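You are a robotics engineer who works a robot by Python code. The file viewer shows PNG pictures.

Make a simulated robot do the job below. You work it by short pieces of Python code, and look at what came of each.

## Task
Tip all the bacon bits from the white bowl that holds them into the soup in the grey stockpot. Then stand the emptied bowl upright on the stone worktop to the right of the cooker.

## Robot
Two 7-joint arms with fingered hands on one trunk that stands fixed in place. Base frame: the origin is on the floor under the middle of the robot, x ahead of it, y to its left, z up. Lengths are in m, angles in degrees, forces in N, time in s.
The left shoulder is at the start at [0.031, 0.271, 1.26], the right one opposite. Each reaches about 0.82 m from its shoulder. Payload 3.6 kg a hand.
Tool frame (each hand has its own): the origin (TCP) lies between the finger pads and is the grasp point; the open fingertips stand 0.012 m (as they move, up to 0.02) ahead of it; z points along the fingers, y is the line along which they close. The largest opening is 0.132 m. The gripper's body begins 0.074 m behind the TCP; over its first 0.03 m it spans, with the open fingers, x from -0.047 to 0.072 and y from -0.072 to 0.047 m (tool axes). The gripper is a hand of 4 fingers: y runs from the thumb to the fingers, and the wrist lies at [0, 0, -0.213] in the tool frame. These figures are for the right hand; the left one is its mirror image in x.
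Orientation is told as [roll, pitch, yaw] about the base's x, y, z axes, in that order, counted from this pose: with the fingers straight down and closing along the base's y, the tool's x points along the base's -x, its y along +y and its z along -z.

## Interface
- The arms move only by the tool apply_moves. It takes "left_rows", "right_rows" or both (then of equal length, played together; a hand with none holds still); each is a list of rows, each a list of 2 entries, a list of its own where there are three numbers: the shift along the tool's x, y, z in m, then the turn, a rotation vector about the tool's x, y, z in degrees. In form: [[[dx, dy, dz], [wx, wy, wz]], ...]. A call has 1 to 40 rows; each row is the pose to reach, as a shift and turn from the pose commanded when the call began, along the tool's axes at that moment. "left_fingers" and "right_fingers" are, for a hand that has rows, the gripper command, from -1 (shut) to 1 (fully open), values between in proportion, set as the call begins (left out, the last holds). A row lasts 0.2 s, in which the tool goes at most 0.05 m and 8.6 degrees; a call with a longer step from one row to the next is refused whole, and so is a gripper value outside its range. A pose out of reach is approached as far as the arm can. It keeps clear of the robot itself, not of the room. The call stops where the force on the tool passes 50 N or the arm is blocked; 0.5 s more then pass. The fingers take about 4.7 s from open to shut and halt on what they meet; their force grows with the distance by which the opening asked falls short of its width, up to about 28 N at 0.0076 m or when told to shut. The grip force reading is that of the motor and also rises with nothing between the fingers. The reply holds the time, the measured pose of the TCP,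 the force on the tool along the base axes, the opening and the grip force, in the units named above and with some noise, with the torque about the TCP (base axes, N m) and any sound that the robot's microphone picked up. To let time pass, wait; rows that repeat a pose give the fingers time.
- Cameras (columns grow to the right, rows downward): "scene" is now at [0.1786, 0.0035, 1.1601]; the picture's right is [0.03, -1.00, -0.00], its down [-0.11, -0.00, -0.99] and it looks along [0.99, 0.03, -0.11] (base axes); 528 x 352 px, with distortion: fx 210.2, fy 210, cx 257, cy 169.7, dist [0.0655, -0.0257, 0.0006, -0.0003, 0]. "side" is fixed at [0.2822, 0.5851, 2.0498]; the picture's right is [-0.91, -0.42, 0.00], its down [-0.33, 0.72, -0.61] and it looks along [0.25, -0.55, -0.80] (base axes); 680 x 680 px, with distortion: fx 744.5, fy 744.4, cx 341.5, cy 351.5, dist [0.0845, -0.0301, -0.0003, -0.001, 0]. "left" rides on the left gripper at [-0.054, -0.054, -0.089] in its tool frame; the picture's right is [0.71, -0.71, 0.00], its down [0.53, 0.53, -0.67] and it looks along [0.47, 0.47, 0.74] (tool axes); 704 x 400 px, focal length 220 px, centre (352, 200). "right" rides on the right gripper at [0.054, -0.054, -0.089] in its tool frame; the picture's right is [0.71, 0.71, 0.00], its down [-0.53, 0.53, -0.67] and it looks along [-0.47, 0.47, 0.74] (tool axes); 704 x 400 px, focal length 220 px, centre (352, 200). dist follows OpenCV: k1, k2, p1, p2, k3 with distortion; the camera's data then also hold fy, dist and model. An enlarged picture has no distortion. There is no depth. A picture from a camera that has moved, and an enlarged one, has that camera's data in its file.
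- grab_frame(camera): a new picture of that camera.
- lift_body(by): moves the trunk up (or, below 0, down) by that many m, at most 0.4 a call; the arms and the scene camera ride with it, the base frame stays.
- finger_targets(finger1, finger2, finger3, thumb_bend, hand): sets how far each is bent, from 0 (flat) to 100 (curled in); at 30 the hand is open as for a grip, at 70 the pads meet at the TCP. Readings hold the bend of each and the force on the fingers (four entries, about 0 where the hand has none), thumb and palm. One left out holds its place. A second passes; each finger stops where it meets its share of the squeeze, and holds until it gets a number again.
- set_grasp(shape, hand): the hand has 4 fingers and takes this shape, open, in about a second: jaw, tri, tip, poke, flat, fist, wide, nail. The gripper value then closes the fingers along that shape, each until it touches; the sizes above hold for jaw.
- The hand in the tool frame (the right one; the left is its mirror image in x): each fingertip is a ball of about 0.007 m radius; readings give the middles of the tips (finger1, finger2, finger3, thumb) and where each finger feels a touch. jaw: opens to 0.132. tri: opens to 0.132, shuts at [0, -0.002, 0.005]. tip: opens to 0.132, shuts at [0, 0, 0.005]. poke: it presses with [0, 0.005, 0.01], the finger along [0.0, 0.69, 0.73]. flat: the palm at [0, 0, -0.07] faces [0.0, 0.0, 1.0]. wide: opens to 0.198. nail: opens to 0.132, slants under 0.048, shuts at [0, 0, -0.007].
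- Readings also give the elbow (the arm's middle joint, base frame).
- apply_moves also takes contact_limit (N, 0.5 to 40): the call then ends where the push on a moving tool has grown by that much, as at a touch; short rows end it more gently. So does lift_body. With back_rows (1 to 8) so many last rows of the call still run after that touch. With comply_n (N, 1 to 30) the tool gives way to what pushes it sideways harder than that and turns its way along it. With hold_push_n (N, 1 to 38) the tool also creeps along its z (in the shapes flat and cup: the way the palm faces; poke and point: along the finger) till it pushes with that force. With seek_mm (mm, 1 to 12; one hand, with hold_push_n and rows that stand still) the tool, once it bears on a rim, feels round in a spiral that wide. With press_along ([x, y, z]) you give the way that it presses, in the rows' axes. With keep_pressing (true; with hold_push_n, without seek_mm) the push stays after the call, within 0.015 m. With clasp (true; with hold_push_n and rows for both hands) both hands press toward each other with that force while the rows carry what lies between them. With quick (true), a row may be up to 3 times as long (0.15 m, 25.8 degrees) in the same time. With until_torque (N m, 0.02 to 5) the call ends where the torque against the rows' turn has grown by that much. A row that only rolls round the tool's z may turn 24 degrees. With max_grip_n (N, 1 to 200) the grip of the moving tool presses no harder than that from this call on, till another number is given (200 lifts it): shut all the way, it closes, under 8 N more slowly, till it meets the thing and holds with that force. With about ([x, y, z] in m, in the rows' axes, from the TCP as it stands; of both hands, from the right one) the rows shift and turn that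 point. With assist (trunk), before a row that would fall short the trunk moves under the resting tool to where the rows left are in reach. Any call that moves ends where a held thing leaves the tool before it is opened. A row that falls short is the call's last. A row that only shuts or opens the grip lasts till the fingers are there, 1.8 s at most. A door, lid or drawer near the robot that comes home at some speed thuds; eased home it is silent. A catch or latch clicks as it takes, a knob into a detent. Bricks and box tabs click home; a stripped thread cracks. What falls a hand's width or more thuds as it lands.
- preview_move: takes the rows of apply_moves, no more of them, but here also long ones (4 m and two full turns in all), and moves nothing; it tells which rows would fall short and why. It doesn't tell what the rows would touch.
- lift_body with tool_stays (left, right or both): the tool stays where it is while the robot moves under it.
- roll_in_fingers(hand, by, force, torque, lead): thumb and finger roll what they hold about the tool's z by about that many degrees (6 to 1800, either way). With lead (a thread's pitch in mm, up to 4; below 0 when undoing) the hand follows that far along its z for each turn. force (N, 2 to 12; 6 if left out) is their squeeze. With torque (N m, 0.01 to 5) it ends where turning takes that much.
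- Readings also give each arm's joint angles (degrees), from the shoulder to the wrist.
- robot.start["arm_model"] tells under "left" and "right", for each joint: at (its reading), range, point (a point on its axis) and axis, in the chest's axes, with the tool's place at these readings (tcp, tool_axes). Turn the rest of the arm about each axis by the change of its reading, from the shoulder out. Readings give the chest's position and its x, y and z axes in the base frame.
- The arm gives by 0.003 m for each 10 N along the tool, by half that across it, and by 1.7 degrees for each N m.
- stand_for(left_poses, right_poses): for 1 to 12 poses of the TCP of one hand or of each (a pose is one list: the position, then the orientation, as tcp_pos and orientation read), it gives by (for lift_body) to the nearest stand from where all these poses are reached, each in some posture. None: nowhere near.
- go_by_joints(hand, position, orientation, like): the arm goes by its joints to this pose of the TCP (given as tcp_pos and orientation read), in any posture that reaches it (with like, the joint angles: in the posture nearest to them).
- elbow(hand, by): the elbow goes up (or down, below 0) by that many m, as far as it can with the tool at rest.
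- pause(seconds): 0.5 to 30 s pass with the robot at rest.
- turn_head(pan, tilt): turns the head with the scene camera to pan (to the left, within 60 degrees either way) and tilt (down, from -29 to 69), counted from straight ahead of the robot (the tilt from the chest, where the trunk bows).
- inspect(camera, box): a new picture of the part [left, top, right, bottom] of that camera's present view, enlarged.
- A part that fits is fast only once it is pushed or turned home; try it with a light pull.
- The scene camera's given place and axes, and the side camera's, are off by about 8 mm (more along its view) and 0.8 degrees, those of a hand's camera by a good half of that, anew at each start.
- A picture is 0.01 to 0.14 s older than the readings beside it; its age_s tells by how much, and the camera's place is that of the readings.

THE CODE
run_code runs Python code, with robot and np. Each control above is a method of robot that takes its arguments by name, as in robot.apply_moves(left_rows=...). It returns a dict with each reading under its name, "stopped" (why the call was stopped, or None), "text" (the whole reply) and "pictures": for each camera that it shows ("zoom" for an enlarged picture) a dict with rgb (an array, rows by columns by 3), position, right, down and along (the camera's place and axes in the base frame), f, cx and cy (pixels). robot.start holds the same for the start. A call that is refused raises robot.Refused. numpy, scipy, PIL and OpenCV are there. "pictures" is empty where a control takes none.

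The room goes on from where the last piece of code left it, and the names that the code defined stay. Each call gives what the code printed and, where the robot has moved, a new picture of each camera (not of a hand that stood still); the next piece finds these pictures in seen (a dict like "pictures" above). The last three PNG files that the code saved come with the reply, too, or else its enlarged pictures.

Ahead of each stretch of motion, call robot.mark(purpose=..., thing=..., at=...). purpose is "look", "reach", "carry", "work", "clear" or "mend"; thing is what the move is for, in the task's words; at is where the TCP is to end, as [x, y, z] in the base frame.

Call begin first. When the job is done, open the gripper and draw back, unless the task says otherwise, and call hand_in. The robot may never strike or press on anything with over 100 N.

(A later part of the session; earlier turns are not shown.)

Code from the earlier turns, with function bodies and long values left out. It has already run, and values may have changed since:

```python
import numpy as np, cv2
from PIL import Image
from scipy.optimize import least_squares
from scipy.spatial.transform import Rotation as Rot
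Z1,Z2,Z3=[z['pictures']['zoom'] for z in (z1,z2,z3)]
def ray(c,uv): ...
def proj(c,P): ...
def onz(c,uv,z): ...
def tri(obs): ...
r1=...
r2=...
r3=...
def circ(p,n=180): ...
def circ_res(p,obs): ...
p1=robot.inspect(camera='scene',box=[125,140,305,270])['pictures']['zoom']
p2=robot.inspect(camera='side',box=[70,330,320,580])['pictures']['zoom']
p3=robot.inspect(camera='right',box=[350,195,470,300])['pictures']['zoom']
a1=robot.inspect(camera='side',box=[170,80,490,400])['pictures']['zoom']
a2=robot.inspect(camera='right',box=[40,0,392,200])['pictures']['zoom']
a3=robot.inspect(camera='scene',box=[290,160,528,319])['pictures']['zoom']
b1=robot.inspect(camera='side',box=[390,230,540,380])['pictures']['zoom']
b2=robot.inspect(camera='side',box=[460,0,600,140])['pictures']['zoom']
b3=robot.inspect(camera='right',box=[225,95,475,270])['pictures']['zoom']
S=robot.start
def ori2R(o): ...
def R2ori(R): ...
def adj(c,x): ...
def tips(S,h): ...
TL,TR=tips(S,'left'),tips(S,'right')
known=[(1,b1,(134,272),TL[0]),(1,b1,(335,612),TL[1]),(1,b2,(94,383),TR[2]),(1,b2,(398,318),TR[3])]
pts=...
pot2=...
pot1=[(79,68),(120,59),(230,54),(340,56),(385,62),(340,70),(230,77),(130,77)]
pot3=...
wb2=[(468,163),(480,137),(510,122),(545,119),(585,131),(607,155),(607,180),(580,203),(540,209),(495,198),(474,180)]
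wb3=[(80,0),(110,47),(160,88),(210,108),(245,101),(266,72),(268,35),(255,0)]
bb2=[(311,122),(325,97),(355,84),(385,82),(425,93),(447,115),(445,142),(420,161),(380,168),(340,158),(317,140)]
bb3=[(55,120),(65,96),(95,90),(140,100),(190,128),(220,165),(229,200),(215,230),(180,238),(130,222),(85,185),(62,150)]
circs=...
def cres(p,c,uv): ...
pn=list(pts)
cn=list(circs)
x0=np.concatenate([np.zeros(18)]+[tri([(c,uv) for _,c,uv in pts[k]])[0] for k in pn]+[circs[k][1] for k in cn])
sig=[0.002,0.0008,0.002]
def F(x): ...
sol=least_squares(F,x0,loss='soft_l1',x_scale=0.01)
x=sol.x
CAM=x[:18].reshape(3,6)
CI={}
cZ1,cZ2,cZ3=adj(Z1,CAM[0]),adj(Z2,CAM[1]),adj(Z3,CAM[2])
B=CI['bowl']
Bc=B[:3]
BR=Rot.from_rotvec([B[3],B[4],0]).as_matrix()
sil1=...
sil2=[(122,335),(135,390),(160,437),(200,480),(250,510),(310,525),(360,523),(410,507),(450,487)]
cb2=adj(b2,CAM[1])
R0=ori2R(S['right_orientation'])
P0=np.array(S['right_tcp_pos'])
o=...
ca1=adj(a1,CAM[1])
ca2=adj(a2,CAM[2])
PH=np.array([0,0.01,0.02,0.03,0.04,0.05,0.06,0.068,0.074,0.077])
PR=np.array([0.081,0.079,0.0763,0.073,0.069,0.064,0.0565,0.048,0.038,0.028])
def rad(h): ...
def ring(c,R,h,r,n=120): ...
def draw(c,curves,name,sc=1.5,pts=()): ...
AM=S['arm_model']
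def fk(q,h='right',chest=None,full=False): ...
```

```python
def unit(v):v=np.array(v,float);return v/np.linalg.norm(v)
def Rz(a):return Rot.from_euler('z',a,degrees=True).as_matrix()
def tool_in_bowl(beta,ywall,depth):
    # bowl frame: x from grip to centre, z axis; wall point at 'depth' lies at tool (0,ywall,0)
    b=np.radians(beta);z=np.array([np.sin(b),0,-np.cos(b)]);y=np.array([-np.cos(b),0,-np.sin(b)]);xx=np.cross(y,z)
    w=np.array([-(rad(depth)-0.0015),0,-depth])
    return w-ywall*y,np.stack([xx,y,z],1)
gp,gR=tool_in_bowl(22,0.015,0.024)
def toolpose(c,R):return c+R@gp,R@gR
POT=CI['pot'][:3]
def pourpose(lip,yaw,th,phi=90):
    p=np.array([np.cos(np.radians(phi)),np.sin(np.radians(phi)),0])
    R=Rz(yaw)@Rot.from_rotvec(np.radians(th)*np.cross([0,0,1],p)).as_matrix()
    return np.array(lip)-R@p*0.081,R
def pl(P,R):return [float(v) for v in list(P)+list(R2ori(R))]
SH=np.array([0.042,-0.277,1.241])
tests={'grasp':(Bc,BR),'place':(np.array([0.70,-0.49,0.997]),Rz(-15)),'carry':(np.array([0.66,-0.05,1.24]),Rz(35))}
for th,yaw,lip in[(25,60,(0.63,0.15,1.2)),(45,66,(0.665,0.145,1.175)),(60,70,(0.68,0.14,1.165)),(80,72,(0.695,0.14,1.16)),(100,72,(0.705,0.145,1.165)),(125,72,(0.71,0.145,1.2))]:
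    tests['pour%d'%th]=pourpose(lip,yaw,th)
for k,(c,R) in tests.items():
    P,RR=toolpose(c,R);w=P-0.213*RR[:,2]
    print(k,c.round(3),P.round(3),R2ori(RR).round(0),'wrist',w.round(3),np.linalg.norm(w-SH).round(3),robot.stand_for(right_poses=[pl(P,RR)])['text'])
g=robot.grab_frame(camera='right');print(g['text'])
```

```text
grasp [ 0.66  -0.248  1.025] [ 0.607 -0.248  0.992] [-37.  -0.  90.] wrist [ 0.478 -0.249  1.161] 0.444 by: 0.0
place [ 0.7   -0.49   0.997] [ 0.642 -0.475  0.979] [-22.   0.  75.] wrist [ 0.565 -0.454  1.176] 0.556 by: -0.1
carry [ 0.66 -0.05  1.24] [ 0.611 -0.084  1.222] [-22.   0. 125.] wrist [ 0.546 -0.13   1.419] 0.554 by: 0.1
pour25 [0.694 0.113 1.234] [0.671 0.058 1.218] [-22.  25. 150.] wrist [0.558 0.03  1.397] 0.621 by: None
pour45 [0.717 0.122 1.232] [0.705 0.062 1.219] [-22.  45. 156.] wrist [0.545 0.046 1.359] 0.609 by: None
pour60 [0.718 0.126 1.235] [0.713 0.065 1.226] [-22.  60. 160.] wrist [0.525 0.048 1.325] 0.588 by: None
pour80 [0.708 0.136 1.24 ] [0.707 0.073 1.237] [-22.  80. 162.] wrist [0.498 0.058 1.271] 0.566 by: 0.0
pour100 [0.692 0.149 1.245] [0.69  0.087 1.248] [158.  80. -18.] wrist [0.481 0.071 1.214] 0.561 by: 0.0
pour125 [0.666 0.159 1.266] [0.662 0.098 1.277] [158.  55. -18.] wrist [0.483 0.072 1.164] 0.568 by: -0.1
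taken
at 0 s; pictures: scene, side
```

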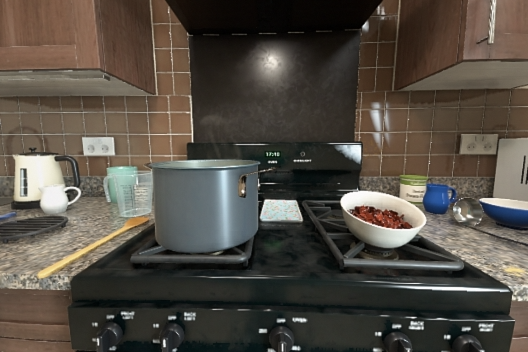

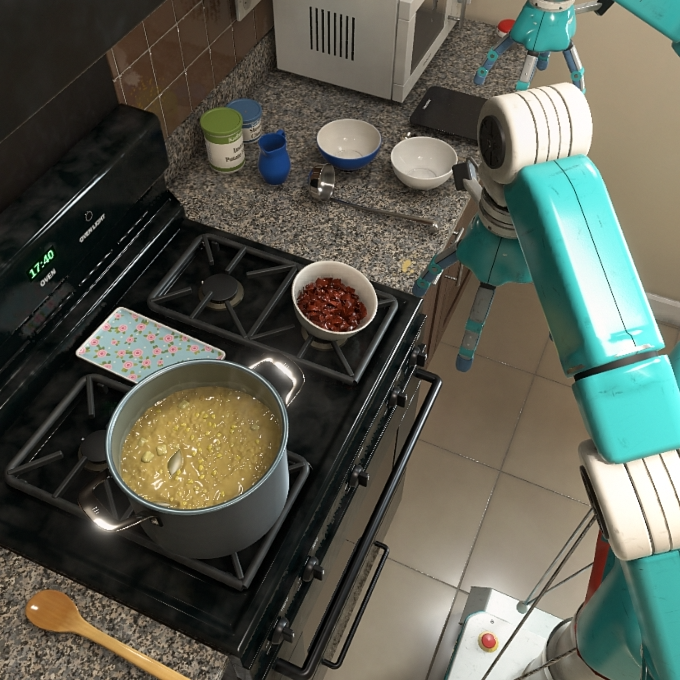

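```python
def rows_from(P0,R0,poses):
    return [[[float(v) for v in R0.T@(P-P0)],[float(v) for v in Rot.from_matrix(R0.T@R).as_rotvec(degrees=True)]] for P,R in poses]
Pg,Rg=toolpose(Bc,BR)
seq=[(Pg-0.08*Rg[:,2],Rg),(Pg,Rg),toolpose(np.array([0.65,-0.23,1.2]),np.eye(3))]+[toolpose(*tests[k]) for k in tests if k.startswith(('carry','pour'))]
print(robot.preview_move(right_rows=rows_from(P0,R0,seq))['text'])
seq2=[(Pg-0.08*Rg[:,2],Rg),toolpose(*tests['place'])]
print(robot.preview_move(right_rows=rows_from(P0,R0,seq2))['text'])
LO,HI=np.array(AM['right']['range']).T
def ik(P,R,q,n=60,chest=None):
    q=np.array(q,float)
    for _ in range(n):
        p,r,pts_,ax=fk(q,full=True,chest=chest)
        e=np.concatenate([P-p,0.2*Rot.from_matrix(R@r.T).as_rotvec()])
        if np.linalg.norm(e)<1e-4:break
        J=np.concatenate([np.cross(ax,p-pts_).T,0.2*ax.T])
        dq=J.T@np.linalg.solve(J@J.T+1e-4*np.eye(6),e)
        dq*=min(1,0.15/np.abs(dq).max());q=np.clip(q+np.degrees(dq),LO,HI)
    return q,np.linalg.norm(e)
from scipy.spatial.transform import Slerp
def lin(Pa,Ra,Pb,Rb,n):
    s=Slerp([0,1],Rot.from_matrix([Ra,Rb]));return [(Pa+(Pb-Pa)*t,s(t).as_matrix()) for t in np.linspace(0,1,n+1)[1:]]
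q=S['right_joint angles'];cur=(P0,R0)
for ps in seq:
    for P,R in lin(*cur,*ps,10):q,e=ik(P,R,q)
    cur=ps;print(q.round(0),round(e,4),fk(q,full=True)[2][3].round(3))
```

```text
right hand would fall short: row 5, 6, 7, 8, 10 (row 5: the arm would meet the robot's body; short by 0.04 m and 10.0 degrees; the last pose is in reach with the trunk moved by -0.05 m; with assist the robot looks for a place from which the rows are in reach)
right fingertips at the last pose, as now bent (base frame): [[0.625, 0.112, 1.34], [0.665, 0.029, 1.297], [0.704, 0.086, 1.223], [0.664, 0.17, 1.266]]
every row is in reach
right fingertips at the last pose, as now bent (base frame): [[0.625, -0.544, 0.976], [0.579, -0.458, 0.949], [0.662, -0.405, 0.976], [0.709, -0.492, 1.003]]
[ 120.   56. -132.  110. -118.   36.   95.] 0.0 [ 0.274 -0.41   1.409]
[ 109.   48. -131.   96. -121.   31.   96.] 0.0 [ 0.314 -0.386  1.356]
[ 126.   52. -121.   82.  -62.   58.   43.] 0.0 [ 0.27  -0.38   1.436]
[ 119.   35. -105.   59.  -53.   67.    6.] 0.0 [ 0.312 -0.299  1.406]
[115.  -4. -99.   5. -65.  69. -31.] 0.0116 [ 0.299 -0.108  1.314]
[112.  -5. -94.  10. -88.  56. -32.] 0.0031 [ 0.3   -0.107  1.303]
[ 121.  -23.  -78.    2.  -76.   61. -135.] 0.4225 [ 0.227 -0.026  1.296]
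[ 170.  -23.  -28.    2.  -29.  115. -172.] 0.9962 [ 4.300e-02 -1.000e-03  1.418e+00]
[ 156.  -21.  -41.   16.   -7.  115. -172.] 1.001 [ 0.108 -0.008  1.41 ]
[ 68. -14. -26.  50.  86.  41.  -2.] 0.0 [ 0.291 -0.137  1.109]
at 0 s; pictures: scene, side
```

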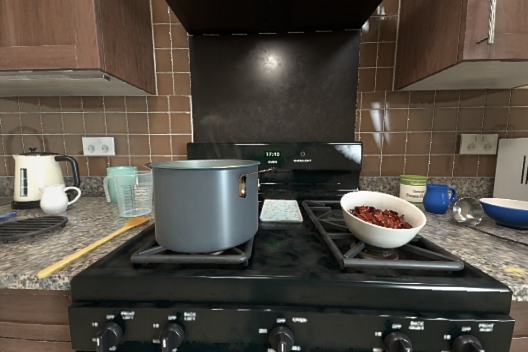

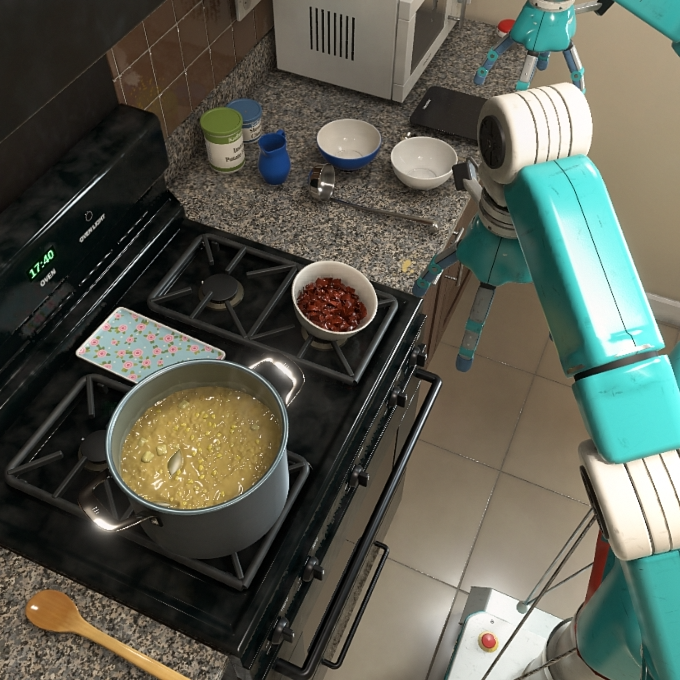

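```python
import time
base=seq[:4]
def pv(poses,P=None,R=None):
    t=robot.preview_move(right_rows=rows_from(P0 if P is None else P,R0 if R is None else R,poses))['text'];return t.split('\n')[0]
t0=time.time()
for name in('pour25','pour45','pour60','pour80','pour125'):
    P,R=toolpose(*tests[name]);w=P-0.213*R[:,2];u=unit([*(w-SH)[:2],0])
    for back in(0,0.02,0.04,0.06):
        Pn=P-u*back;r=pv(base+[(Pn,R)])
        print(name,back,(w-u*back).round(3),np.linalg.norm(w-u*back-SH).round(3),r[:170])
        if r.startswith('every'):break
print(time.time()-t0)
```

```text
pour25 0 [0.558 0.03  1.397] 0.621 right hand would fall short: row 5 (row 5: the arm would meet the robot's body; short by 0.04 m and 10.0 degrees; no clear posture reaches the last pose from here; it doe
pour25 0.02 [0.541 0.02  1.397] 0.601 right hand would fall short: row 5 (row 5: the arm would meet the robot's body; short by 0.01 m and 2.0 degrees; the last pose is in reach with the trunk moved by 0.05 m;
pour25 0.04 [0.524 0.01  1.397] 0.582 every row is in reach
pour45 0 [0.545 0.046 1.359] 0.609 right hand would fall short: row 5 (row 5: the arm would meet the robot's body; short by 0.037 m and 13.0 degrees; no clear posture reaches the last pose from here; it do
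pour45 0.02 [0.528 0.035 1.359] 0.59 right hand would fall short: row 5 (row 5: the arm would meet the robot's body; short by 0.006 m and 2.0 degrees; another posture of the arm reaches the last pose; with a
pour45 0.04 [0.511 0.024 1.359] 0.57 every row is in reach
pour60 0 [0.525 0.048 1.325] 0.588 right hand would fall short: row 5 (row 5: the arm would meet the robot's body; short by 0.027 m and 11.0 degrees; another posture of the arm reaches the last pose; with 
pour60 0.02 [0.508 0.037 1.325] 0.568 every row is in reach
pour80 0 [0.498 0.058 1.271] 0.566 right hand would fall short: row 5 (row 5: the arm is stretched; short by 0.155 m and 243.0 degrees; another posture of the arm reaches the last pose; with assist the rob
pour80 0.02 [0.481 0.046 1.271] 0.546 right hand would fall short: row 5 (row 5: the arm is stretched; short by 0.138 m and 240.0 degrees; another posture of the arm reaches the last pose; with assist the rob
pour80 0.04 [0.465 0.034 1.271] 0.526 right hand would fall short: row 5 (row 5: the arm is stretched; short by 0.12 m and 233.0 degrees; another posture of the arm reaches the last pose; with assist the robo
pour80 0.06 [0.449 0.022 1.271] 0.506 right hand would fall short: row 5 (row 5: the arm is stretched; short by 0.103 m and 226.0 degrees; another posture of the arm reaches the last pose; with assist the rob
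pour125 0 [0.483 0.072 1.164] 0.568 right hand would fall short: row 5 (row 5: the arm is stretched; short by 0.166 m and 218.0 degrees; the last pose is in reach with the trunk moved by -0.05 m; with assis
pour125 0.02 [0.468 0.06  1.164] 0.548 right hand would fall short: row 5 (row 5: the arm is stretched; short by 0.151 m and 215.0 degrees; another posture of the arm reaches the last pose; with assist the rob
pour125 0.04 [0.452 0.047 1.164] 0.528 right hand would fall short: row 5 (row 5: the arm is stretched; short by 0.135 m and 209.0 degrees; another posture of the arm reaches the last pose; with assist the rob
pour125 0.06 [0.436 0.035 1.164] 0.509 right hand would fall short: row 5 (row 5: the arm is stretched; short by 0.122 m and 204.0 degrees; another posture of the arm reaches the last pose; with assist the rob
4.835886716842651
at 0 s; pictures: scene, side
```

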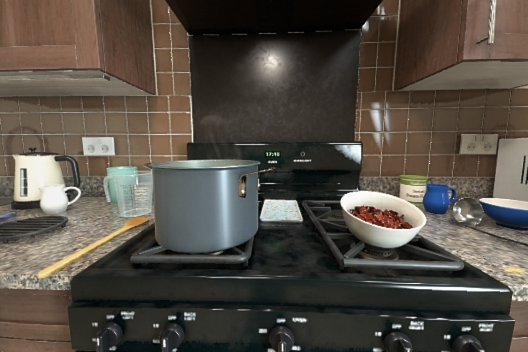

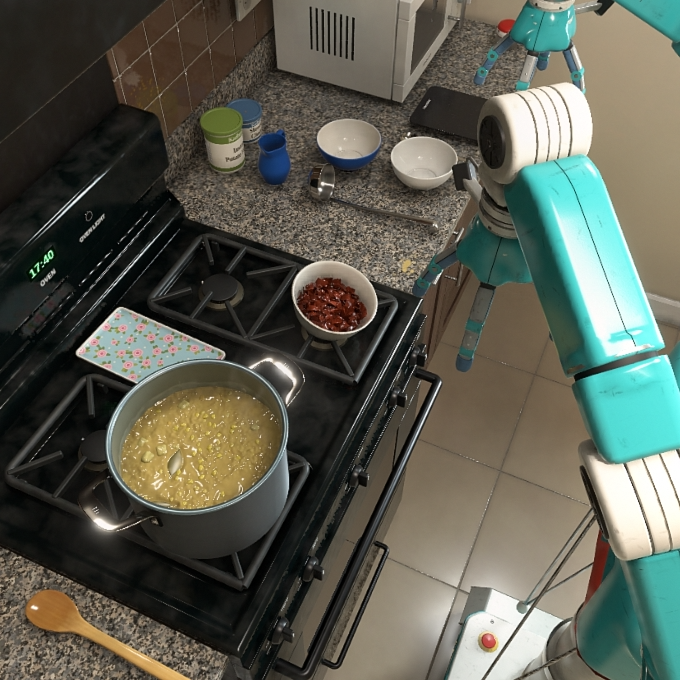

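```python
def rows_from(P0,R0,poses):
    out=[];prev=np.zeros(3)
    for P,R in poses:
        w=Rot.from_matrix(R0.T@R).as_rotvec(degrees=True);a=np.linalg.norm(w)
        if a>1e-6:
            w2=w/a*(a-360)
            if np.linalg.norm(w2-prev)<np.linalg.norm(w-prev):w=w2
        prev=w;out.append([[float(v) for v in R0.T@(P-P0)],[float(v) for v in w]])
    return out
def plan(keys,phi):
    ps=[toolpose(*pourpose(lip,yaw,th,phi)) for th,yaw,lip in keys]
    print([round(float(np.linalg.norm(P-0.213*R[:,2]-SH)),3) for P,R in ps]);return ps
for dy in(-10,0,10):
    kL=[(25,50+dy,(0.60,0.10,1.2)),(45,62+dy,(0.635,0.127,1.175)),(60,66+dy,(0.663,0.13,1.165)),(70,65+dy,(0.678,0.138,1.16)),(80,64+dy,(0.69,0.14,1.16)),(90,64+dy,(0.70,0.14,1.16)),(100,64+dy,(0.705,0.142,1.165)),(112,64+dy,(0.705,0.142,1.18)),(125,64+dy,(0.705,0.142,1.2)),(140,64+dy,(0.705,0.142,1.23))]
    print('L',dy,pv(base+plan(kL,90)))
    kR=[(0,10+dy,(0.65,-0.02,1.24)),(25,5+dy,(0.635,0.07,1.2)),(45,0+dy,(0.645,0.11,1.175)),(60,-3+dy,(0.663,0.13,1.165)),(70,-5+dy,(0.673,0.145,1.16)),(80,-6+dy,(0.68,0.155,1.16)),(90,-6+dy,(0.685,0.162,1.16)),(100,-6+dy,(0.69,0.165,1.17)),(112,-6+dy,(0.69,0.165,1.2)),(125,-6+dy,(0.69,0.165,1.23)),(140,-6+dy,(0.69,0.165,1.26))]
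    print('R',dy,pv(base[:3]+plan(kR,-90)))
```

```text
[0.557, 0.576, 0.578, 0.586, 0.591, 0.595, 0.598, 0.599, 0.602, 0.608]
L -10 right hand would fall short: row 6, 8, 9, 10, 11, 12, 13, 14 (row 6: the arm would meet the robot's body; short by 0.022 m and 10.0 degrees; no clear posture reaches the last pose from here; it does with the tool turned by [-9.0, 7.0, 10.0] degrees about the base axes; with assist the robot looks for a place from which the rows are in reach)
[0.605, 0.598, 0.581, 0.57, 0.564, 0.557, 0.552, 0.549, 0.546, 0.549, 0.563]
R -10 right hand would fall short: row 4, 5, 6 (row 4: the arm would meet the robot's body; short by 0.034 m and 0.0 degrees; another posture of the arm reaches the last pose; with assist the robot looks for a place from which the rows are in reach)
[0.562, 0.574, 0.57, 0.571, 0.572, 0.572, 0.573, 0.573, 0.577, 0.586]
L 0 right hand would fall short: row 8, 11, 12, 13, 14 (row 8: the arm would meet the robot's body; short by 0.01 m and 10.0 degrees; the last pose is in reach with the trunk moved by -0.1 m; with assist the robot looks for a place from which the rows are in reach)
[0.581, 0.584, 0.574, 0.569, 0.566, 0.561, 0.558, 0.558, 0.555, 0.558, 0.569]
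R 0 right hand would fall short: row 13 (row 13: the arm would meet the robot's body; short by 0.01 m and 4.0 degrees; another posture of the arm reaches the last pose; with assist the robot looks for a place from which the rows are in reach)
[0.572, 0.578, 0.569, 0.565, 0.56, 0.557, 0.556, 0.555, 0.56, 0.572]
L 10 right hand would fall short: row 12, 13, 14 (row 12: the arm would meet the robot's body; short by 0.024 m and 18.0 degrees; another posture of the arm reaches the last pose; with assist the robot looks for a place from which the rows are in reach)
[0.561, 0.575, 0.574, 0.574, 0.575, 0.574, 0.574, 0.576, 0.575, 0.577, 0.584]
R 10 every row is in reach
at 0 s; pictures: scene, side
```

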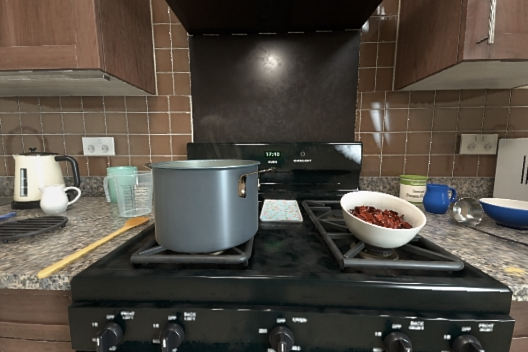

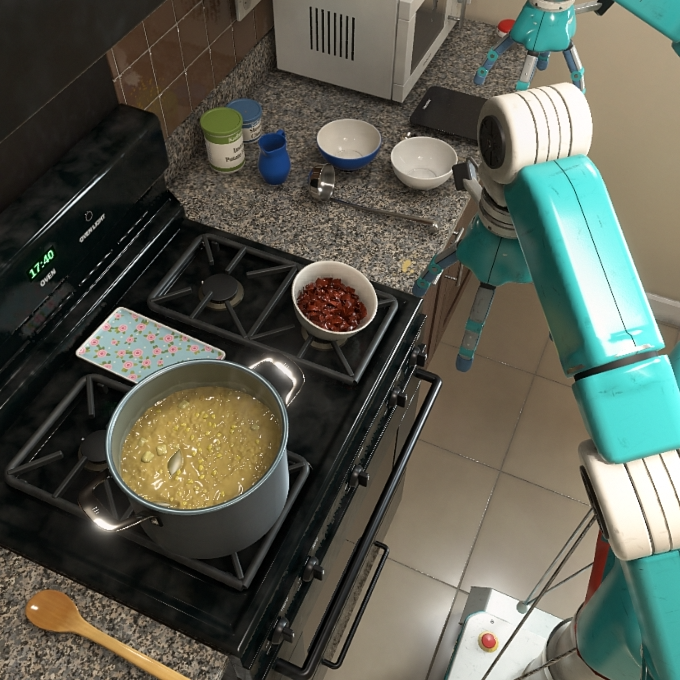

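```python
def ease(n):
    t=np.linspace(0,1,n+1)[1:];return t*t*(3-2*t)
def smooth(Pa,Ra,Pb,Rb,n):
    s=Slerp([0,1],Rot.from_matrix([Ra,Rb]));return [(Pa+(Pb-Pa)*t,s(t).as_matrix()) for t in ease(n)]
CMD=[P0.copy(),R0.copy()]
def show(r):
    print('stopped',r['stopped'])
    print('\n'.join(l for l in r['text'].split('\n') if not l.startswith('left')))
def meas(r):return np.array(r['right_tcp_pos']),ori2R(r['right_orientation'])
def go(poses,**kw):
    global LAST
    r=robot.apply_moves(right_rows=rows_from(CMD[0],CMD[1],poses),**kw);LAST=r
    P,R=meas(r)
    print('err',(P-poses[-1][0]).round(4),Rot.from_matrix(R@poses[-1][1].T).as_rotvec(degrees=True).round(2))
    if r['stopped']:CMD[:]=[P,R]
    else:CMD[:]=[poses[-1][0].copy(),poses[-1][1].copy()]
    show(r);return r
appr=BR@np.array([np.sin(np.radians(17)),0,-np.cos(np.radians(17))])
Ppre=Pg-0.065*appr
path=smooth(P0,R0,Ppre,Rg,18)
print(pv(path))
robot.mark(purpose='reach',thing='white bowl with the bacon bits',at=[float(v) for v in Pg])
r=go(path)
r=robot.finger_targets(finger2=48,thumb_bend=76,hand='right');show(r)
```

```text
every row is in reach
err [-0.0011 -0.0006  0.0022] [0.03 0.15 0.15]
stopped None
time_s: 4.7
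right_tcp_pos: [0.571, -0.2487, 1.0488]
right_orientation: [-37.2, -0.4, 90.2]
right_ft_force: [-0.4, 0.4, 0.2]
right_ft_torque: [0.02, 0.03, -0.04]
right_grip_width: 0.132
right_finger_force: 0.0
right_shape: jaw
right_bend: [30.0, 30.0, 30.0, 30.0]
right_finger forces: [0.1, 0.0, 0.1, 0.0, 0.0, 0.0]
right_fingertips: [[0.0718, 0.0001, 0.006], [0.0003, 0.0719, 0.0047], [-0.0723, -0.0004, 0.0049], [-0.0008, -0.0729, 0.0046]]
right_joint angles: [113.5, 57.6, -124.5, 107.4, -116.6, 39.6, 89.4]
right_elbow: [0.279, -0.4231, 1.3875]
right joints allow a turn about the tool's z of: [90.0, -280.0]
trunk travel left (down, up): [-0.499, 0.177]
chest position: [0.0047, -0.0002, 1.223]
chest axes: [[0.9999, -0.0001, -0.0108], [0.0001, 1.0, 0.0001], [0.0108, -0.0001, 0.9999]]
head pan, tilt: [2.0, 6.1]
stopped None
time_s: 6.0
right_tcp_pos: [0.5712, -0.2486, 1.0488]
right_orientation: [-37.2, -0.4, 90.2]
right_ft_force: [1.0, 0.6, 0.0]
right_mean force: [-0.02, -0.05, 0.15]
right_ft_torque: [-0.04, -0.01, 0.01]
right_grip_width: 0.0578
right_finger_force: 0.1
right_shape: fingers
right_bend: [30.0, 43.0, 30.0, 74.0]
right_finger forces: [0.0, 0.1, 0.0, 0.0, 0.1, 0.0]
right_fingertips: [[0.0718, 0.0001, 0.006], [0.0003, 0.0504, 0.0082], [-0.0723, -0.0004, 0.0049], [0.0001, 0.0003, 0.0004]]
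right_joint angles: [113.5, 57.6, -124.5, 107.3, -116.6, 39.6, 89.4]
right_elbow: [0.279, -0.4231, 1.3875]
trunk travel left (down, up): [-0.499, 0.177]
chest position: [0.0048, -0.0001, 1.223]
chest axes: [[0.9999, -0.0001, -0.0109], [0.0001, 1.0, 0.0], [0.0109, 0.0, 0.9999]]
head pan, tilt: [2.0, 6.1]
at 6 s; pictures: scene, right, side
```

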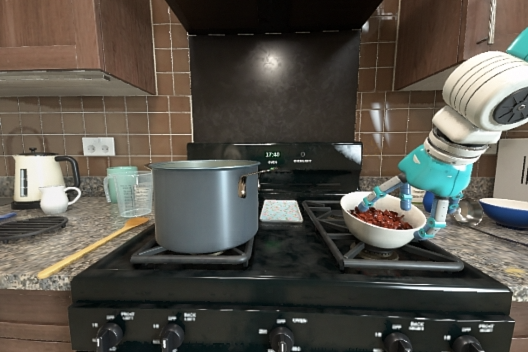

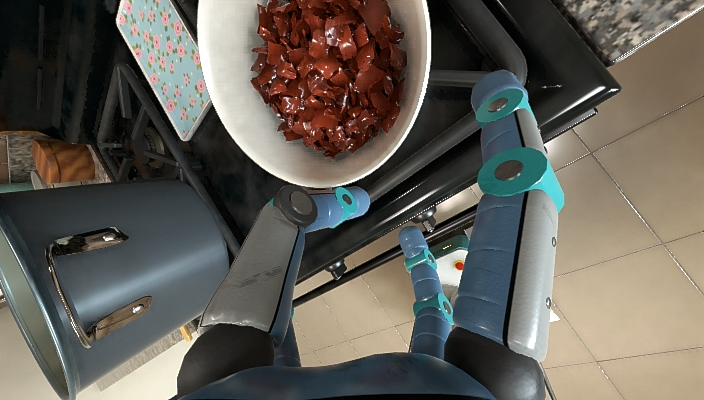

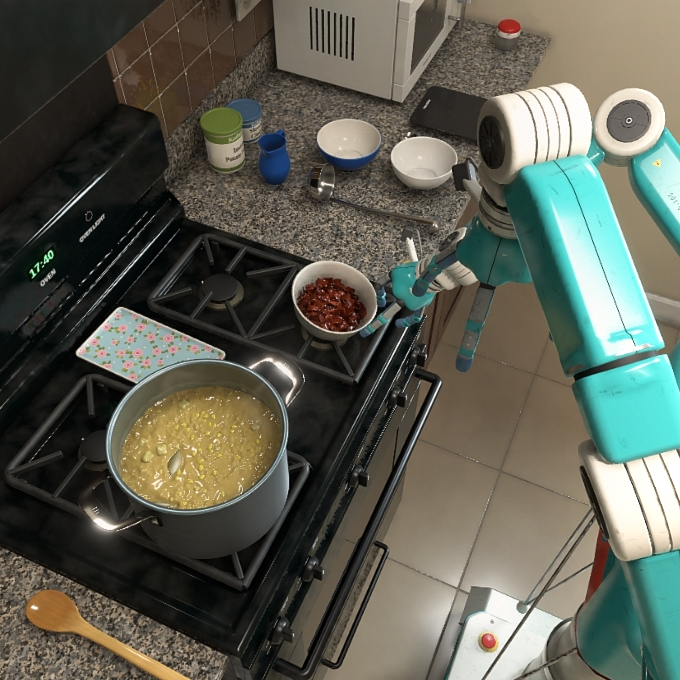

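```python
H1=seen['right'];rpre=r
c1=robot.inspect(camera='scene',box=[330,170,460,270])['pictures']['zoom']
c2=robot.inspect(camera='side',box=[285,225,445,385])['pictures']['zoom']
c3=robot.inspect(camera='right',box=[170,0,570,270])['pictures']['zoom']
T=tips(r,'right');print(T.round(4))
for c,i,nm in((c1,0,'o1.png'),(c2,1,'o2.png')):
    draw(adj(c,CAM[i]),[ring(Bc,BR,0,0.081)],nm,pts=list(T))
draw(c3,[ring(Bc,BR,0,0.081)],'o3.png',pts=list(T))
print({a:(b if a!='rgb' else b.shape) for a,b in c3.items()})
print(robot.preview_move(right_rows=[[[0,0,0],[0,0,0]]])['text'])
```

```text
[[ 0.575  -0.3204  1.0435]
 [ 0.536  -0.2488  1.0118]
 [ 0.5742 -0.1763  1.0456]
 [ 0.5712 -0.2487  1.0483]]
{'position': array([ 0.5604, -0.3027,  1.1515]), 'right': array([-0.5619, -0.7039, -0.4345]), 'down': array([-0.8239,  0.5232,  0.2179]), 'along': array([ 0.0739,  0.4804, -0.8739]), 'f': 325.6, 'cx': 325.3, 'cy': 296.3, 'age_s': 0.018, 'rgb': (400, 704, 3)}
every row is in reach
right fingertips at the last pose, as now bent (base frame): [[0.574, -0.32, 1.044], [0.536, -0.248, 1.012], [0.574, -0.176, 1.045], [0.57, -0.248, 1.048]]
at 6 s; pictures: scene, side, o1.png, o2.png, o3.png
```

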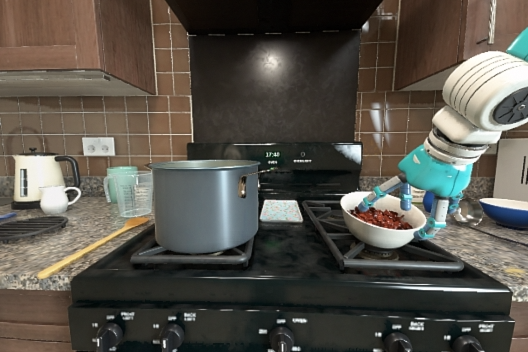

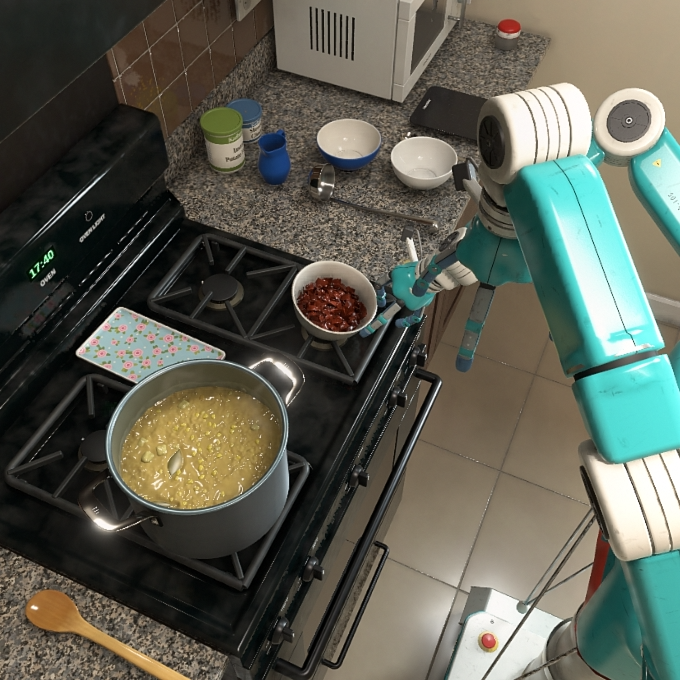

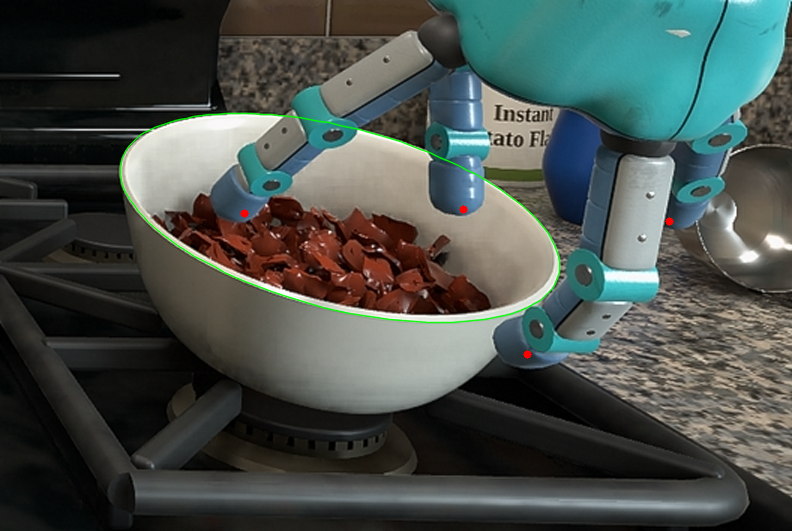

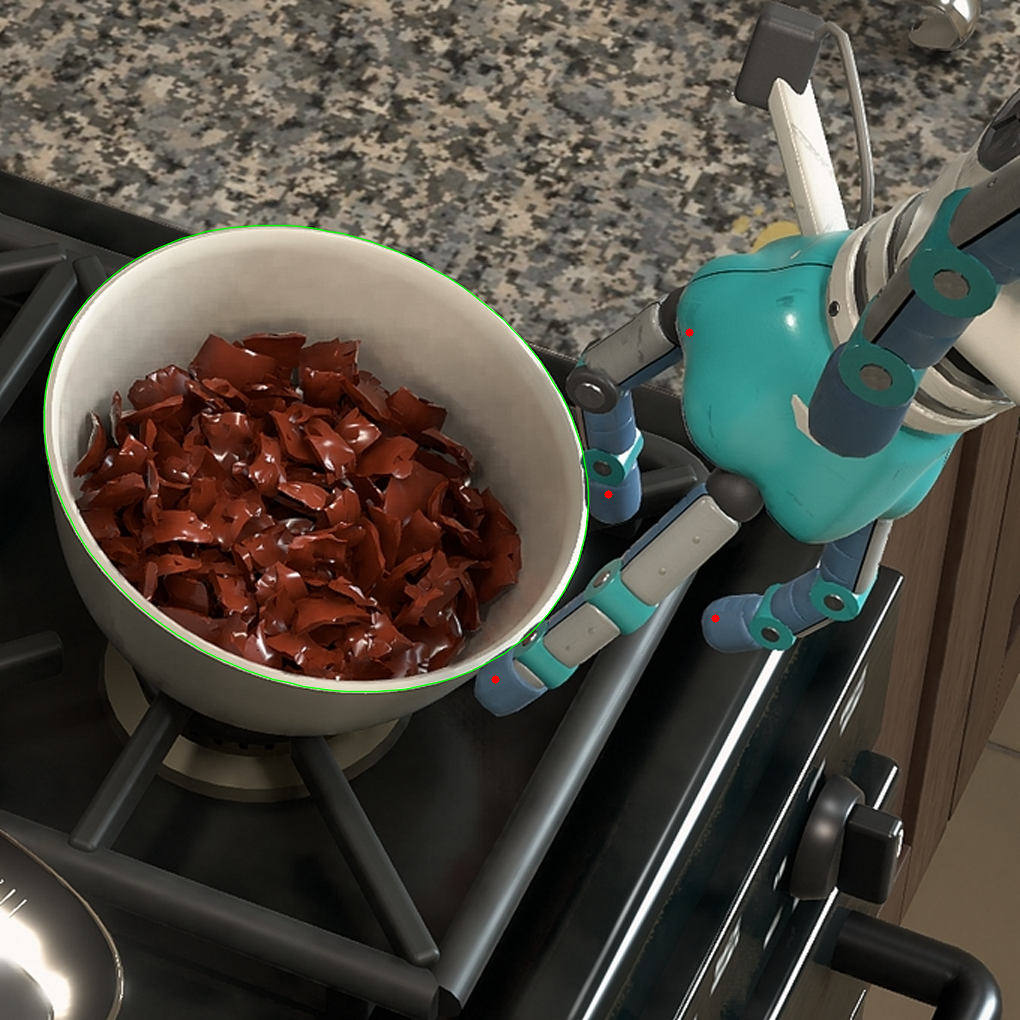

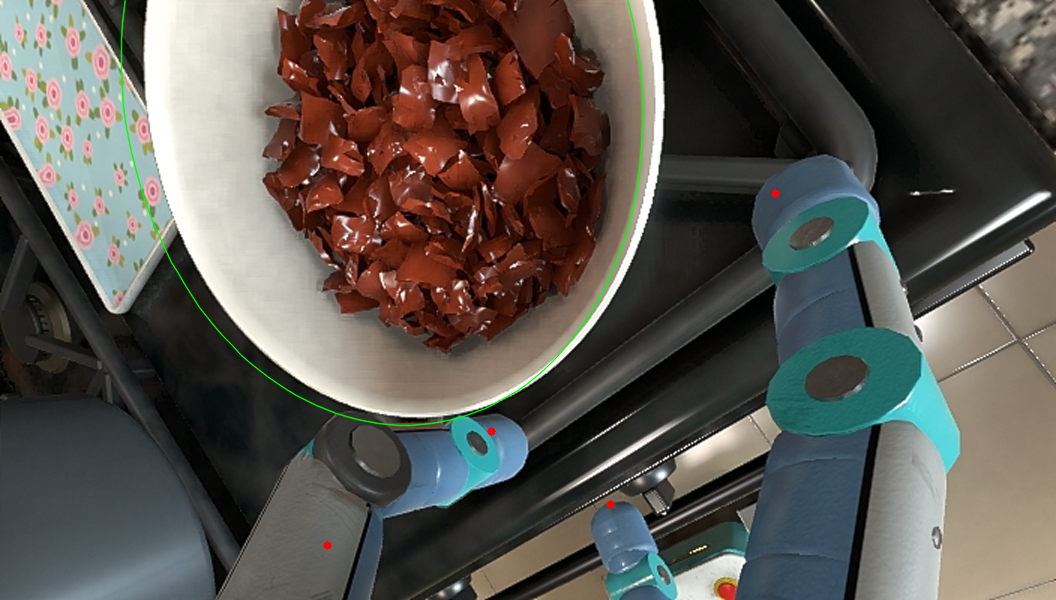

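```python
def adj(c,x):
    c=dict(c);A=np.stack([c['right'],c['down'],c['along']],1)
    c['position']=c['position']+A@x[:3]
    A=A@Rot.from_rotvec(x[3:6]).as_matrix()
    c['right'],c['down'],c['along']=A.T
    return c
s15=lambda *p:tuple(np.array(p)/1.5)
known2=known+[(0,c1,s15(236,197),T[2]),(0,c1,s15(456,190),T[3]),(0,c1,s15(520,343),T[1]),(0,c1,s15(680,207),T[0]),
(1,c2,s15(501,690),T[2]),(1,c2,s15(614,499),T[3]),(1,c2,s15(729,627),T[1])]
knownH=[(c3,s15(797,200),T[0]),(c3,s15(497,447),T[3]),(c3,s15(617,526),T[1])]
SR=S['pictures']['right']
knownH+=[(SR,(497,90),TR[0]),(SR,(428,255),TR[1]),(SR,(279,254),TR[2]),(SR,(219,89),TR[3])]
r4=[s15(*p) for p in[(146,10),(147,100),(168,205),(215,305),(280,375),(350,411),(420,418),(500,400),(570,352),(628,270),(657,180),(664,90),(655,5)]]
circs['bowl']=([(0,Z1,r1),(1,Z2,r2),(2,Z3,r3),(3,c3,r4)],list(B),False)
def F2(x):
    cam=x[:18].reshape(3,6);ex=x[-12:].reshape(2,6);r=[]
    A=lambda c,i:adj(c,cam[i] if i<2 else cam[2]+ex[i-2])
    sg=sig+[0.003]
    for i,s in enumerate([1,1,0.55]):
        r+=list(cam[i,:3]/(np.array([0.005,0.005,0.008])*s))+list(cam[i,3:]/np.radians(0.55*s))
    for e in ex:r+=list(e[:3]/0.0007)+list(e[3:]/np.radians(0.2))
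    for i,c,uv,P in known2: r+=list((proj(A(c,i),P)[0]-uv)/c['f']/0.0015)
    for c,uv,P in knownH: r+=list((proj(adj(c,cam[2]),P)[0]-uv)/c['f']/0.01)
    for j,k in enumerate(pn):
        for i,c,uv in pts[k]: r+=list((proj(A(c,i),x[18+3*j:21+3*j])[0]-uv)/c['f']/(sg[i]*1.7))
    o=18+3*len(pn)
    for j,k in enumerate(cn):
        p=x[o+6*j:o+6*j+6]
        for i,c,uv in circs[k][0]: r+=list(cres(p,A(c,i),uv)/sg[i])
        if circs[k][2]: r+=list(p[3:5]/0.005)
    return np.array(r)
x1=np.concatenate([np.zeros(18),x[18:],np.zeros(12)])
sol=least_squares(F2,x1,loss='soft_l1',x_scale=0.01)
y=sol.x;CAM=y[:18].reshape(3,6)
print(np.sqrt(np.mean(sol.fun**2)));print(CAM[:,:3].round(4),np.degrees(CAM[:,3:]).round(2),y[-12:].round(4))
for j,k in enumerate(pn):print(k,y[18+3*j:21+3*j].round(4))
o=18+3*len(pn)
for j,k in enumerate(cn):
    CI[k]=y[o+6*j:o+6*j+6];print(k,CI[k].round(4),Rot.from_rotvec([CI[k][3],CI[k][4],0]).apply([0,0,1]).round(3))
print([(i,round(v,1)) for i,v in enumerate(sol.fun.tolist()) if abs(v)>2.5])
B=CI['bowl'];Bc=B[:3];BR=Rot.from_rotvec([B[3],B[4],0]).as_matrix()
for c,xx,nm in((c1,CAM[0],'o1.png'),(c2,CAM[1],'o2.png'),(c3,CAM[2],'o3.png')):
    draw(adj(c,xx),[ring(Bc,BR,0,B[5])],nm,pts=list(T))
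```

```text
1.4155122360396917
[[ 0.0034  0.0018  0.0014]
 [-0.0025 -0.0021 -0.0001]
 [-0.0023 -0.0018  0.0048]] [[-0.29 -0.87  0.09]
 [ 0.13  0.75 -0.21]
 [ 0.78  0.06 -0.55]] [-0.0008  0.      0.0002 -0.0013 -0.0003 -0.0025  0.0007  0.0001 -0.0003
  0.0021  0.0012  0.0003]
stain [ 0.6063 -0.4827  0.9138]
ladle_end [ 0.5843 -0.5954  0.9347]
grate_c [ 0.5747 -0.1425  0.9387]
tray_fr [ 0.8262 -0.1072  0.9264]
tray_fl [0.8323 0.0219 0.9254]
tray_bl [1.0742 0.0079 0.9257]
tray_br [ 1.0616 -0.1211  0.9281]
ign [ 0.9608 -0.2509  0.9218]
leaf [0.7288 0.1808 1.051 ]
greenlid [ 1.1065 -0.611   1.0273]
bowl [ 0.6632 -0.2519  1.0189  0.0058 -0.2618  0.0812] [-0.259 -0.006  0.966]
pot [ 6.9730e-01  1.4890e-01  1.1172e+00  1.0000e-04 -1.1000e-03  1.3050e-01] [-0.001 -0.     1.   ]
wb [ 0.6665 -0.7377  0.9869 -0.0015 -0.0033  0.0762] [-0.003  0.002  1.   ]
bb [ 0.8448 -0.7262  0.9875 -0.0015 -0.0209  0.0752] [-0.021  0.001  1.   ]
[(15, 2.6), (41, 2.8), (44, -8.3), (58, -3.7), (172, 2.8), (233, 3.5), (236, -2.8), (238, 5.1), (239, 4.1), (255, -2.6), (257, 8.9), (258, 9.4), (259, 5.3), (266, -4.2)]
at 6 s; pictures: o1.png, o2.png, o3.png
```

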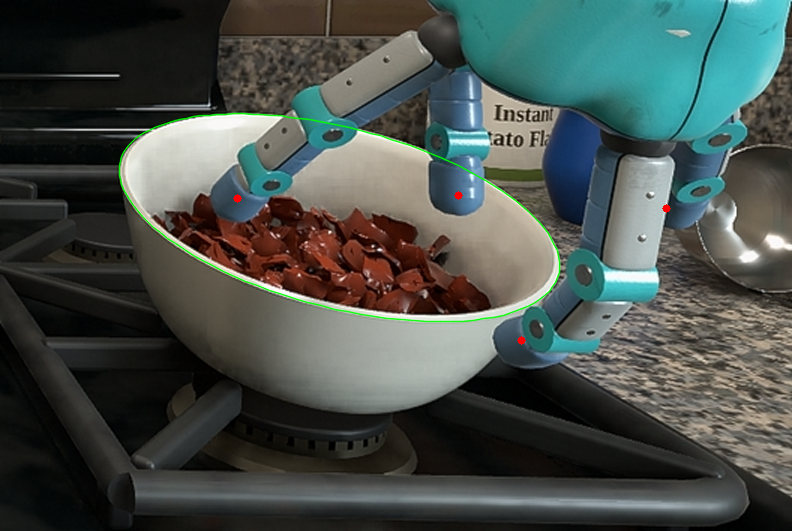

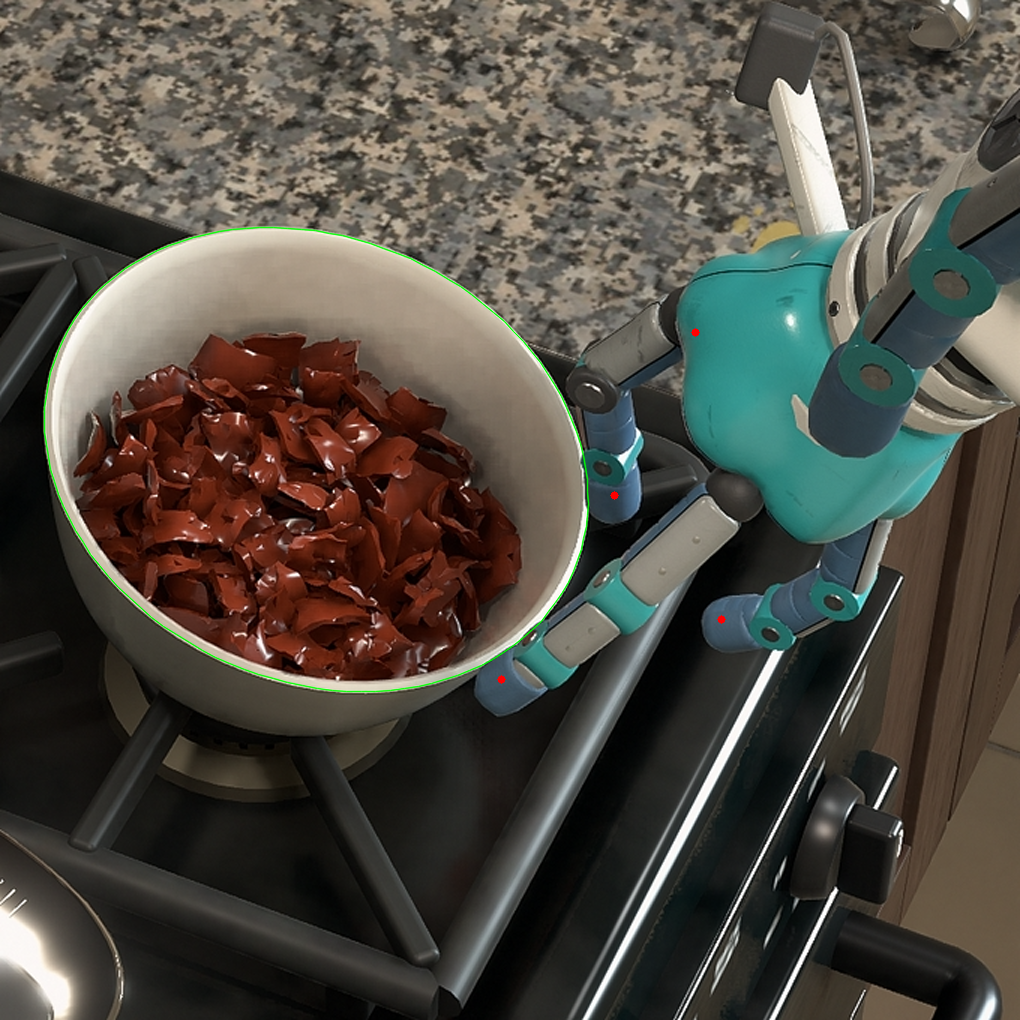

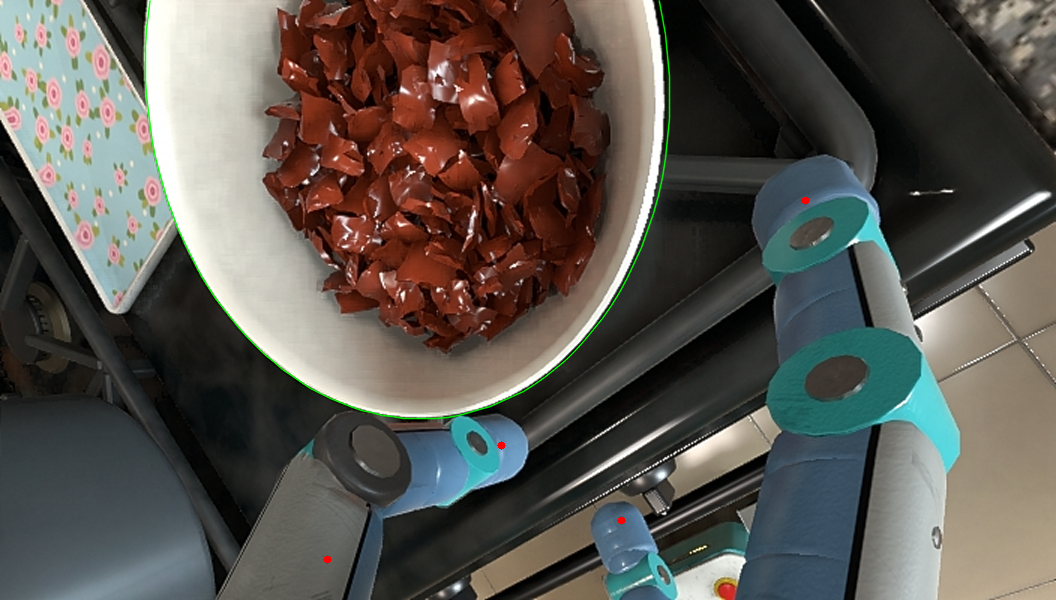

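```python
Pm,Rm=meas(rpre);cc2=adj(c2,CAM[1]);cc1=adj(c1,CAM[0]);cc3=adj(c3,CAM[2])
def inplane(c,uv,ax,val):
    d=ray(c,uv)[0]@Rm;o=(c['position']-Pm)@Rm;return (o+d*(val-o[ax])/d[ax]).round(4)
print('f2 pip',inplane(cc2,s15(835,602),0,-0.008),inplane(cc1,s15(583,275),0,-0.008))
print('f2 dip',inplane(cc2,s15(770,633),0,-0.0075),inplane(cc1,s15(537,329),0,-0.0075))
print('th pip',inplane(cc2,s15(592,393),0,-0.008),inplane(cc3,s15(376,450),0,0.008))
print('th dip',inplane(cc2,s15(602,467),0,-0.0075),inplane(cc3,s15(478,443),0,0.0075))
print('f1 pip',inplane(cc3,s15(836,378),1,-0.008),'dip',inplane(cc3,s15(811,233),1,-0.0075))
print('f3 base',inplane(cc2,s15(735,497),1,0),inplane(cc1,s15(445,42),1,0))
print('bar',tri([(cc2,s15(450,1000)),(cc1,s15(122,490))]),onz(cc2,[s15(560,780),s15(640,620)],0.935).round(3))
```

```text
f2 pip [-0.008   0.0577 -0.0392] [-0.008   0.0571 -0.0385]
f2 dip [-0.0075  0.0575 -0.0106] [-0.0075  0.0579 -0.0107]
th pip [-0.008  -0.0328 -0.0334] [ 0.008  -0.0333 -0.0343]
th dip [-0.0075 -0.0121 -0.0135] [ 0.0075 -0.0138 -0.0164]
f1 pip [ 0.0561 -0.008  -0.0404] dip [ 0.0659 -0.0075 -0.0145]
f3 base [-0.0399  0.     -0.0778] [-0.0359  0.     -0.0736]
bar (array([ 0.57102524, -0.14116517,  0.93957472]), [0.0009954118696120483, 0.0009954118696119318]) [[ 0.575 -0.232  0.935]
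 [ 0.577 -0.299  0.935]]
at 6 s; pictures: none, as the robot has not moved
```

```python
FB=[30,43,58,74];FJ=np.array([[(0.036,-0.08),(0.0565,-0.0405),(0.0665,-0.0143),(0.0725,0.005)],[(0.036,-0.08),(0.0573,-0.039),(0.0577,-0.0107),(0.0504,0.0082)],[(0.036,-0.08),(0.047,-0.0355),(0.037,-0.009),(0.026,0.0075)],[(0.036,-0.08),(0.033,-0.034),(0.0125,-0.014),(0,0.0004)]])
FD=np.array([[1,0,0],[0,1,0],[-1,0,0],[0,-1,0]],float)
def fpts(i,b,n=12):
    J=np.array([[np.interp(b,FB,FJ[:,j,k]) for k in(0,1)] for j in range(4)])
    Q=np.concatenate([np.linspace(J[j],J[j+1],n) for j in range(3)])
    return np.outer(Q[:,0],FD[i])+np.outer(Q[:,1],[0,0,1])
hh=np.linspace(0.0015,0.077,150);prof=np.stack([rad(hh)-0.0015,-hh],1)
def dwall(Pb):
    q=np.stack([np.hypot(Pb[:,0],Pb[:,1]),Pb[:,2]],1);D=np.linalg.norm(q[:,None]-prof[None],axis=2)
    return D.min(1)-0.0015-0.0073,hh[D.argmin(1)],D[:,0].min()-0.0015-0.008
for beta in(14,18,22,26,30):
  for yw,dep in((0.0135,0.027),(0.0135,0.031)):
    p,R=tool_in_bowl(beta,yw,dep);o=[]
    for i in(0,1):
        for b in np.arange(30,74,0.25):
            Q=p+fpts(i,b)@R.T;d,h,rimd=dwall(Q)
            if d[-1]<=0:break
        o.append((i+1,float(b),fpts(i,b)[-1].round(3).tolist(),'h',round(float(h[-1]),3),'rim gap',round(float(rimd),4)))
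    Q=Bc+(p+fpts(1,43)@R.T)@BR.T
    print(beta,yw,dep,o,'f2 open to bar',(np.hypot(Q[:,0]-0.575,Q[:,2]-0.937).min()-0.006-0.008).round(4))
```

```text
14 0.0135 0.027 [(1, 39.75, [0.056, 0.0, 0.007], 'h', 0.028, 'rim gap', -0.0012), (2, 60.75, [0.0, 0.022, 0.006], 'h', 0.032, 'rim gap', 0.0146)] f2 open to bar -0.0016
14 0.0135 0.031 [(1, 40.0, [0.055, 0.0, 0.007], 'h', 0.032, 'rim gap', -0.0018), (2, 61.0, [0.0, 0.021, 0.006], 'h', 0.036, 'rim gap', 0.0158)] f2 open to bar -0.0055
18 0.0135 0.027 [(1, 39.25, [0.057, 0.0, 0.007], 'h', 0.027, 'rim gap', 0.0002), (2, 60.5, [0.0, 0.022, 0.006], 'h', 0.032, 'rim gap', 0.0167)] f2 open to bar -0.0038
18 0.0135 0.031 [(1, 39.5, [0.056, 0.0, 0.007], 'h', 0.03, 'rim gap', -0.0003), (2, 60.75, [0.0, 0.022, 0.006], 'h', 0.036, 'rim gap', 0.018)] f2 open to bar -0.0073
22 0.0135 0.027 [(1, 39.0, [0.057, 0.0, 0.007], 'h', 0.026, 'rim gap', 0.0014), (2, 60.25, [0.0, 0.022, 0.007], 'h', 0.033, 'rim gap', 0.0186)] f2 open to bar -0.0057
22 0.0135 0.031 [(1, 39.25, [0.057, 0.0, 0.007], 'h', 0.03, 'rim gap', 0.0011), (2, 60.5, [0.0, 0.022, 0.006], 'h', 0.037, 'rim gap', 0.0202)] f2 open to bar -0.0083
26 0.0135 0.027 [(1, 38.5, [0.058, 0.0, 0.007], 'h', 0.025, 'rim gap', 0.0027), (2, 60.0, [0.0, 0.023, 0.007], 'h', 0.034, 'rim gap', 0.0205)] f2 open to bar -0.0068
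26 0.0135 0.031 [(1, 38.75, [0.058, 0.0, 0.007], 'h', 0.029, 'rim gap', 0.0026), (2, 60.0, [0.0, 0.023, 0.007], 'h', 0.038, 'rim gap', 0.0226)] f2 open to bar -0.0088
30 0.0135 0.027 [(1, 38.25, [0.058, 0.0, 0.007], 'h', 0.024, 'rim gap', 0.0037), (2, 59.5, [0.0, 0.024, 0.007], 'h', 0.034, 'rim gap', 0.0227)] f2 open to bar -0.0073
30 0.0135 0.031 [(1, 38.5, [0.058, 0.0, 0.007], 'h', 0.028, 'rim gap', 0.0039), (2, 59.75, [0.0, 0.023, 0.007], 'h', 0.038, 'rim gap', 0.0247)] f2 open to bar -0.0095
at 6 s; pictures: none, as the robot has not moved
```

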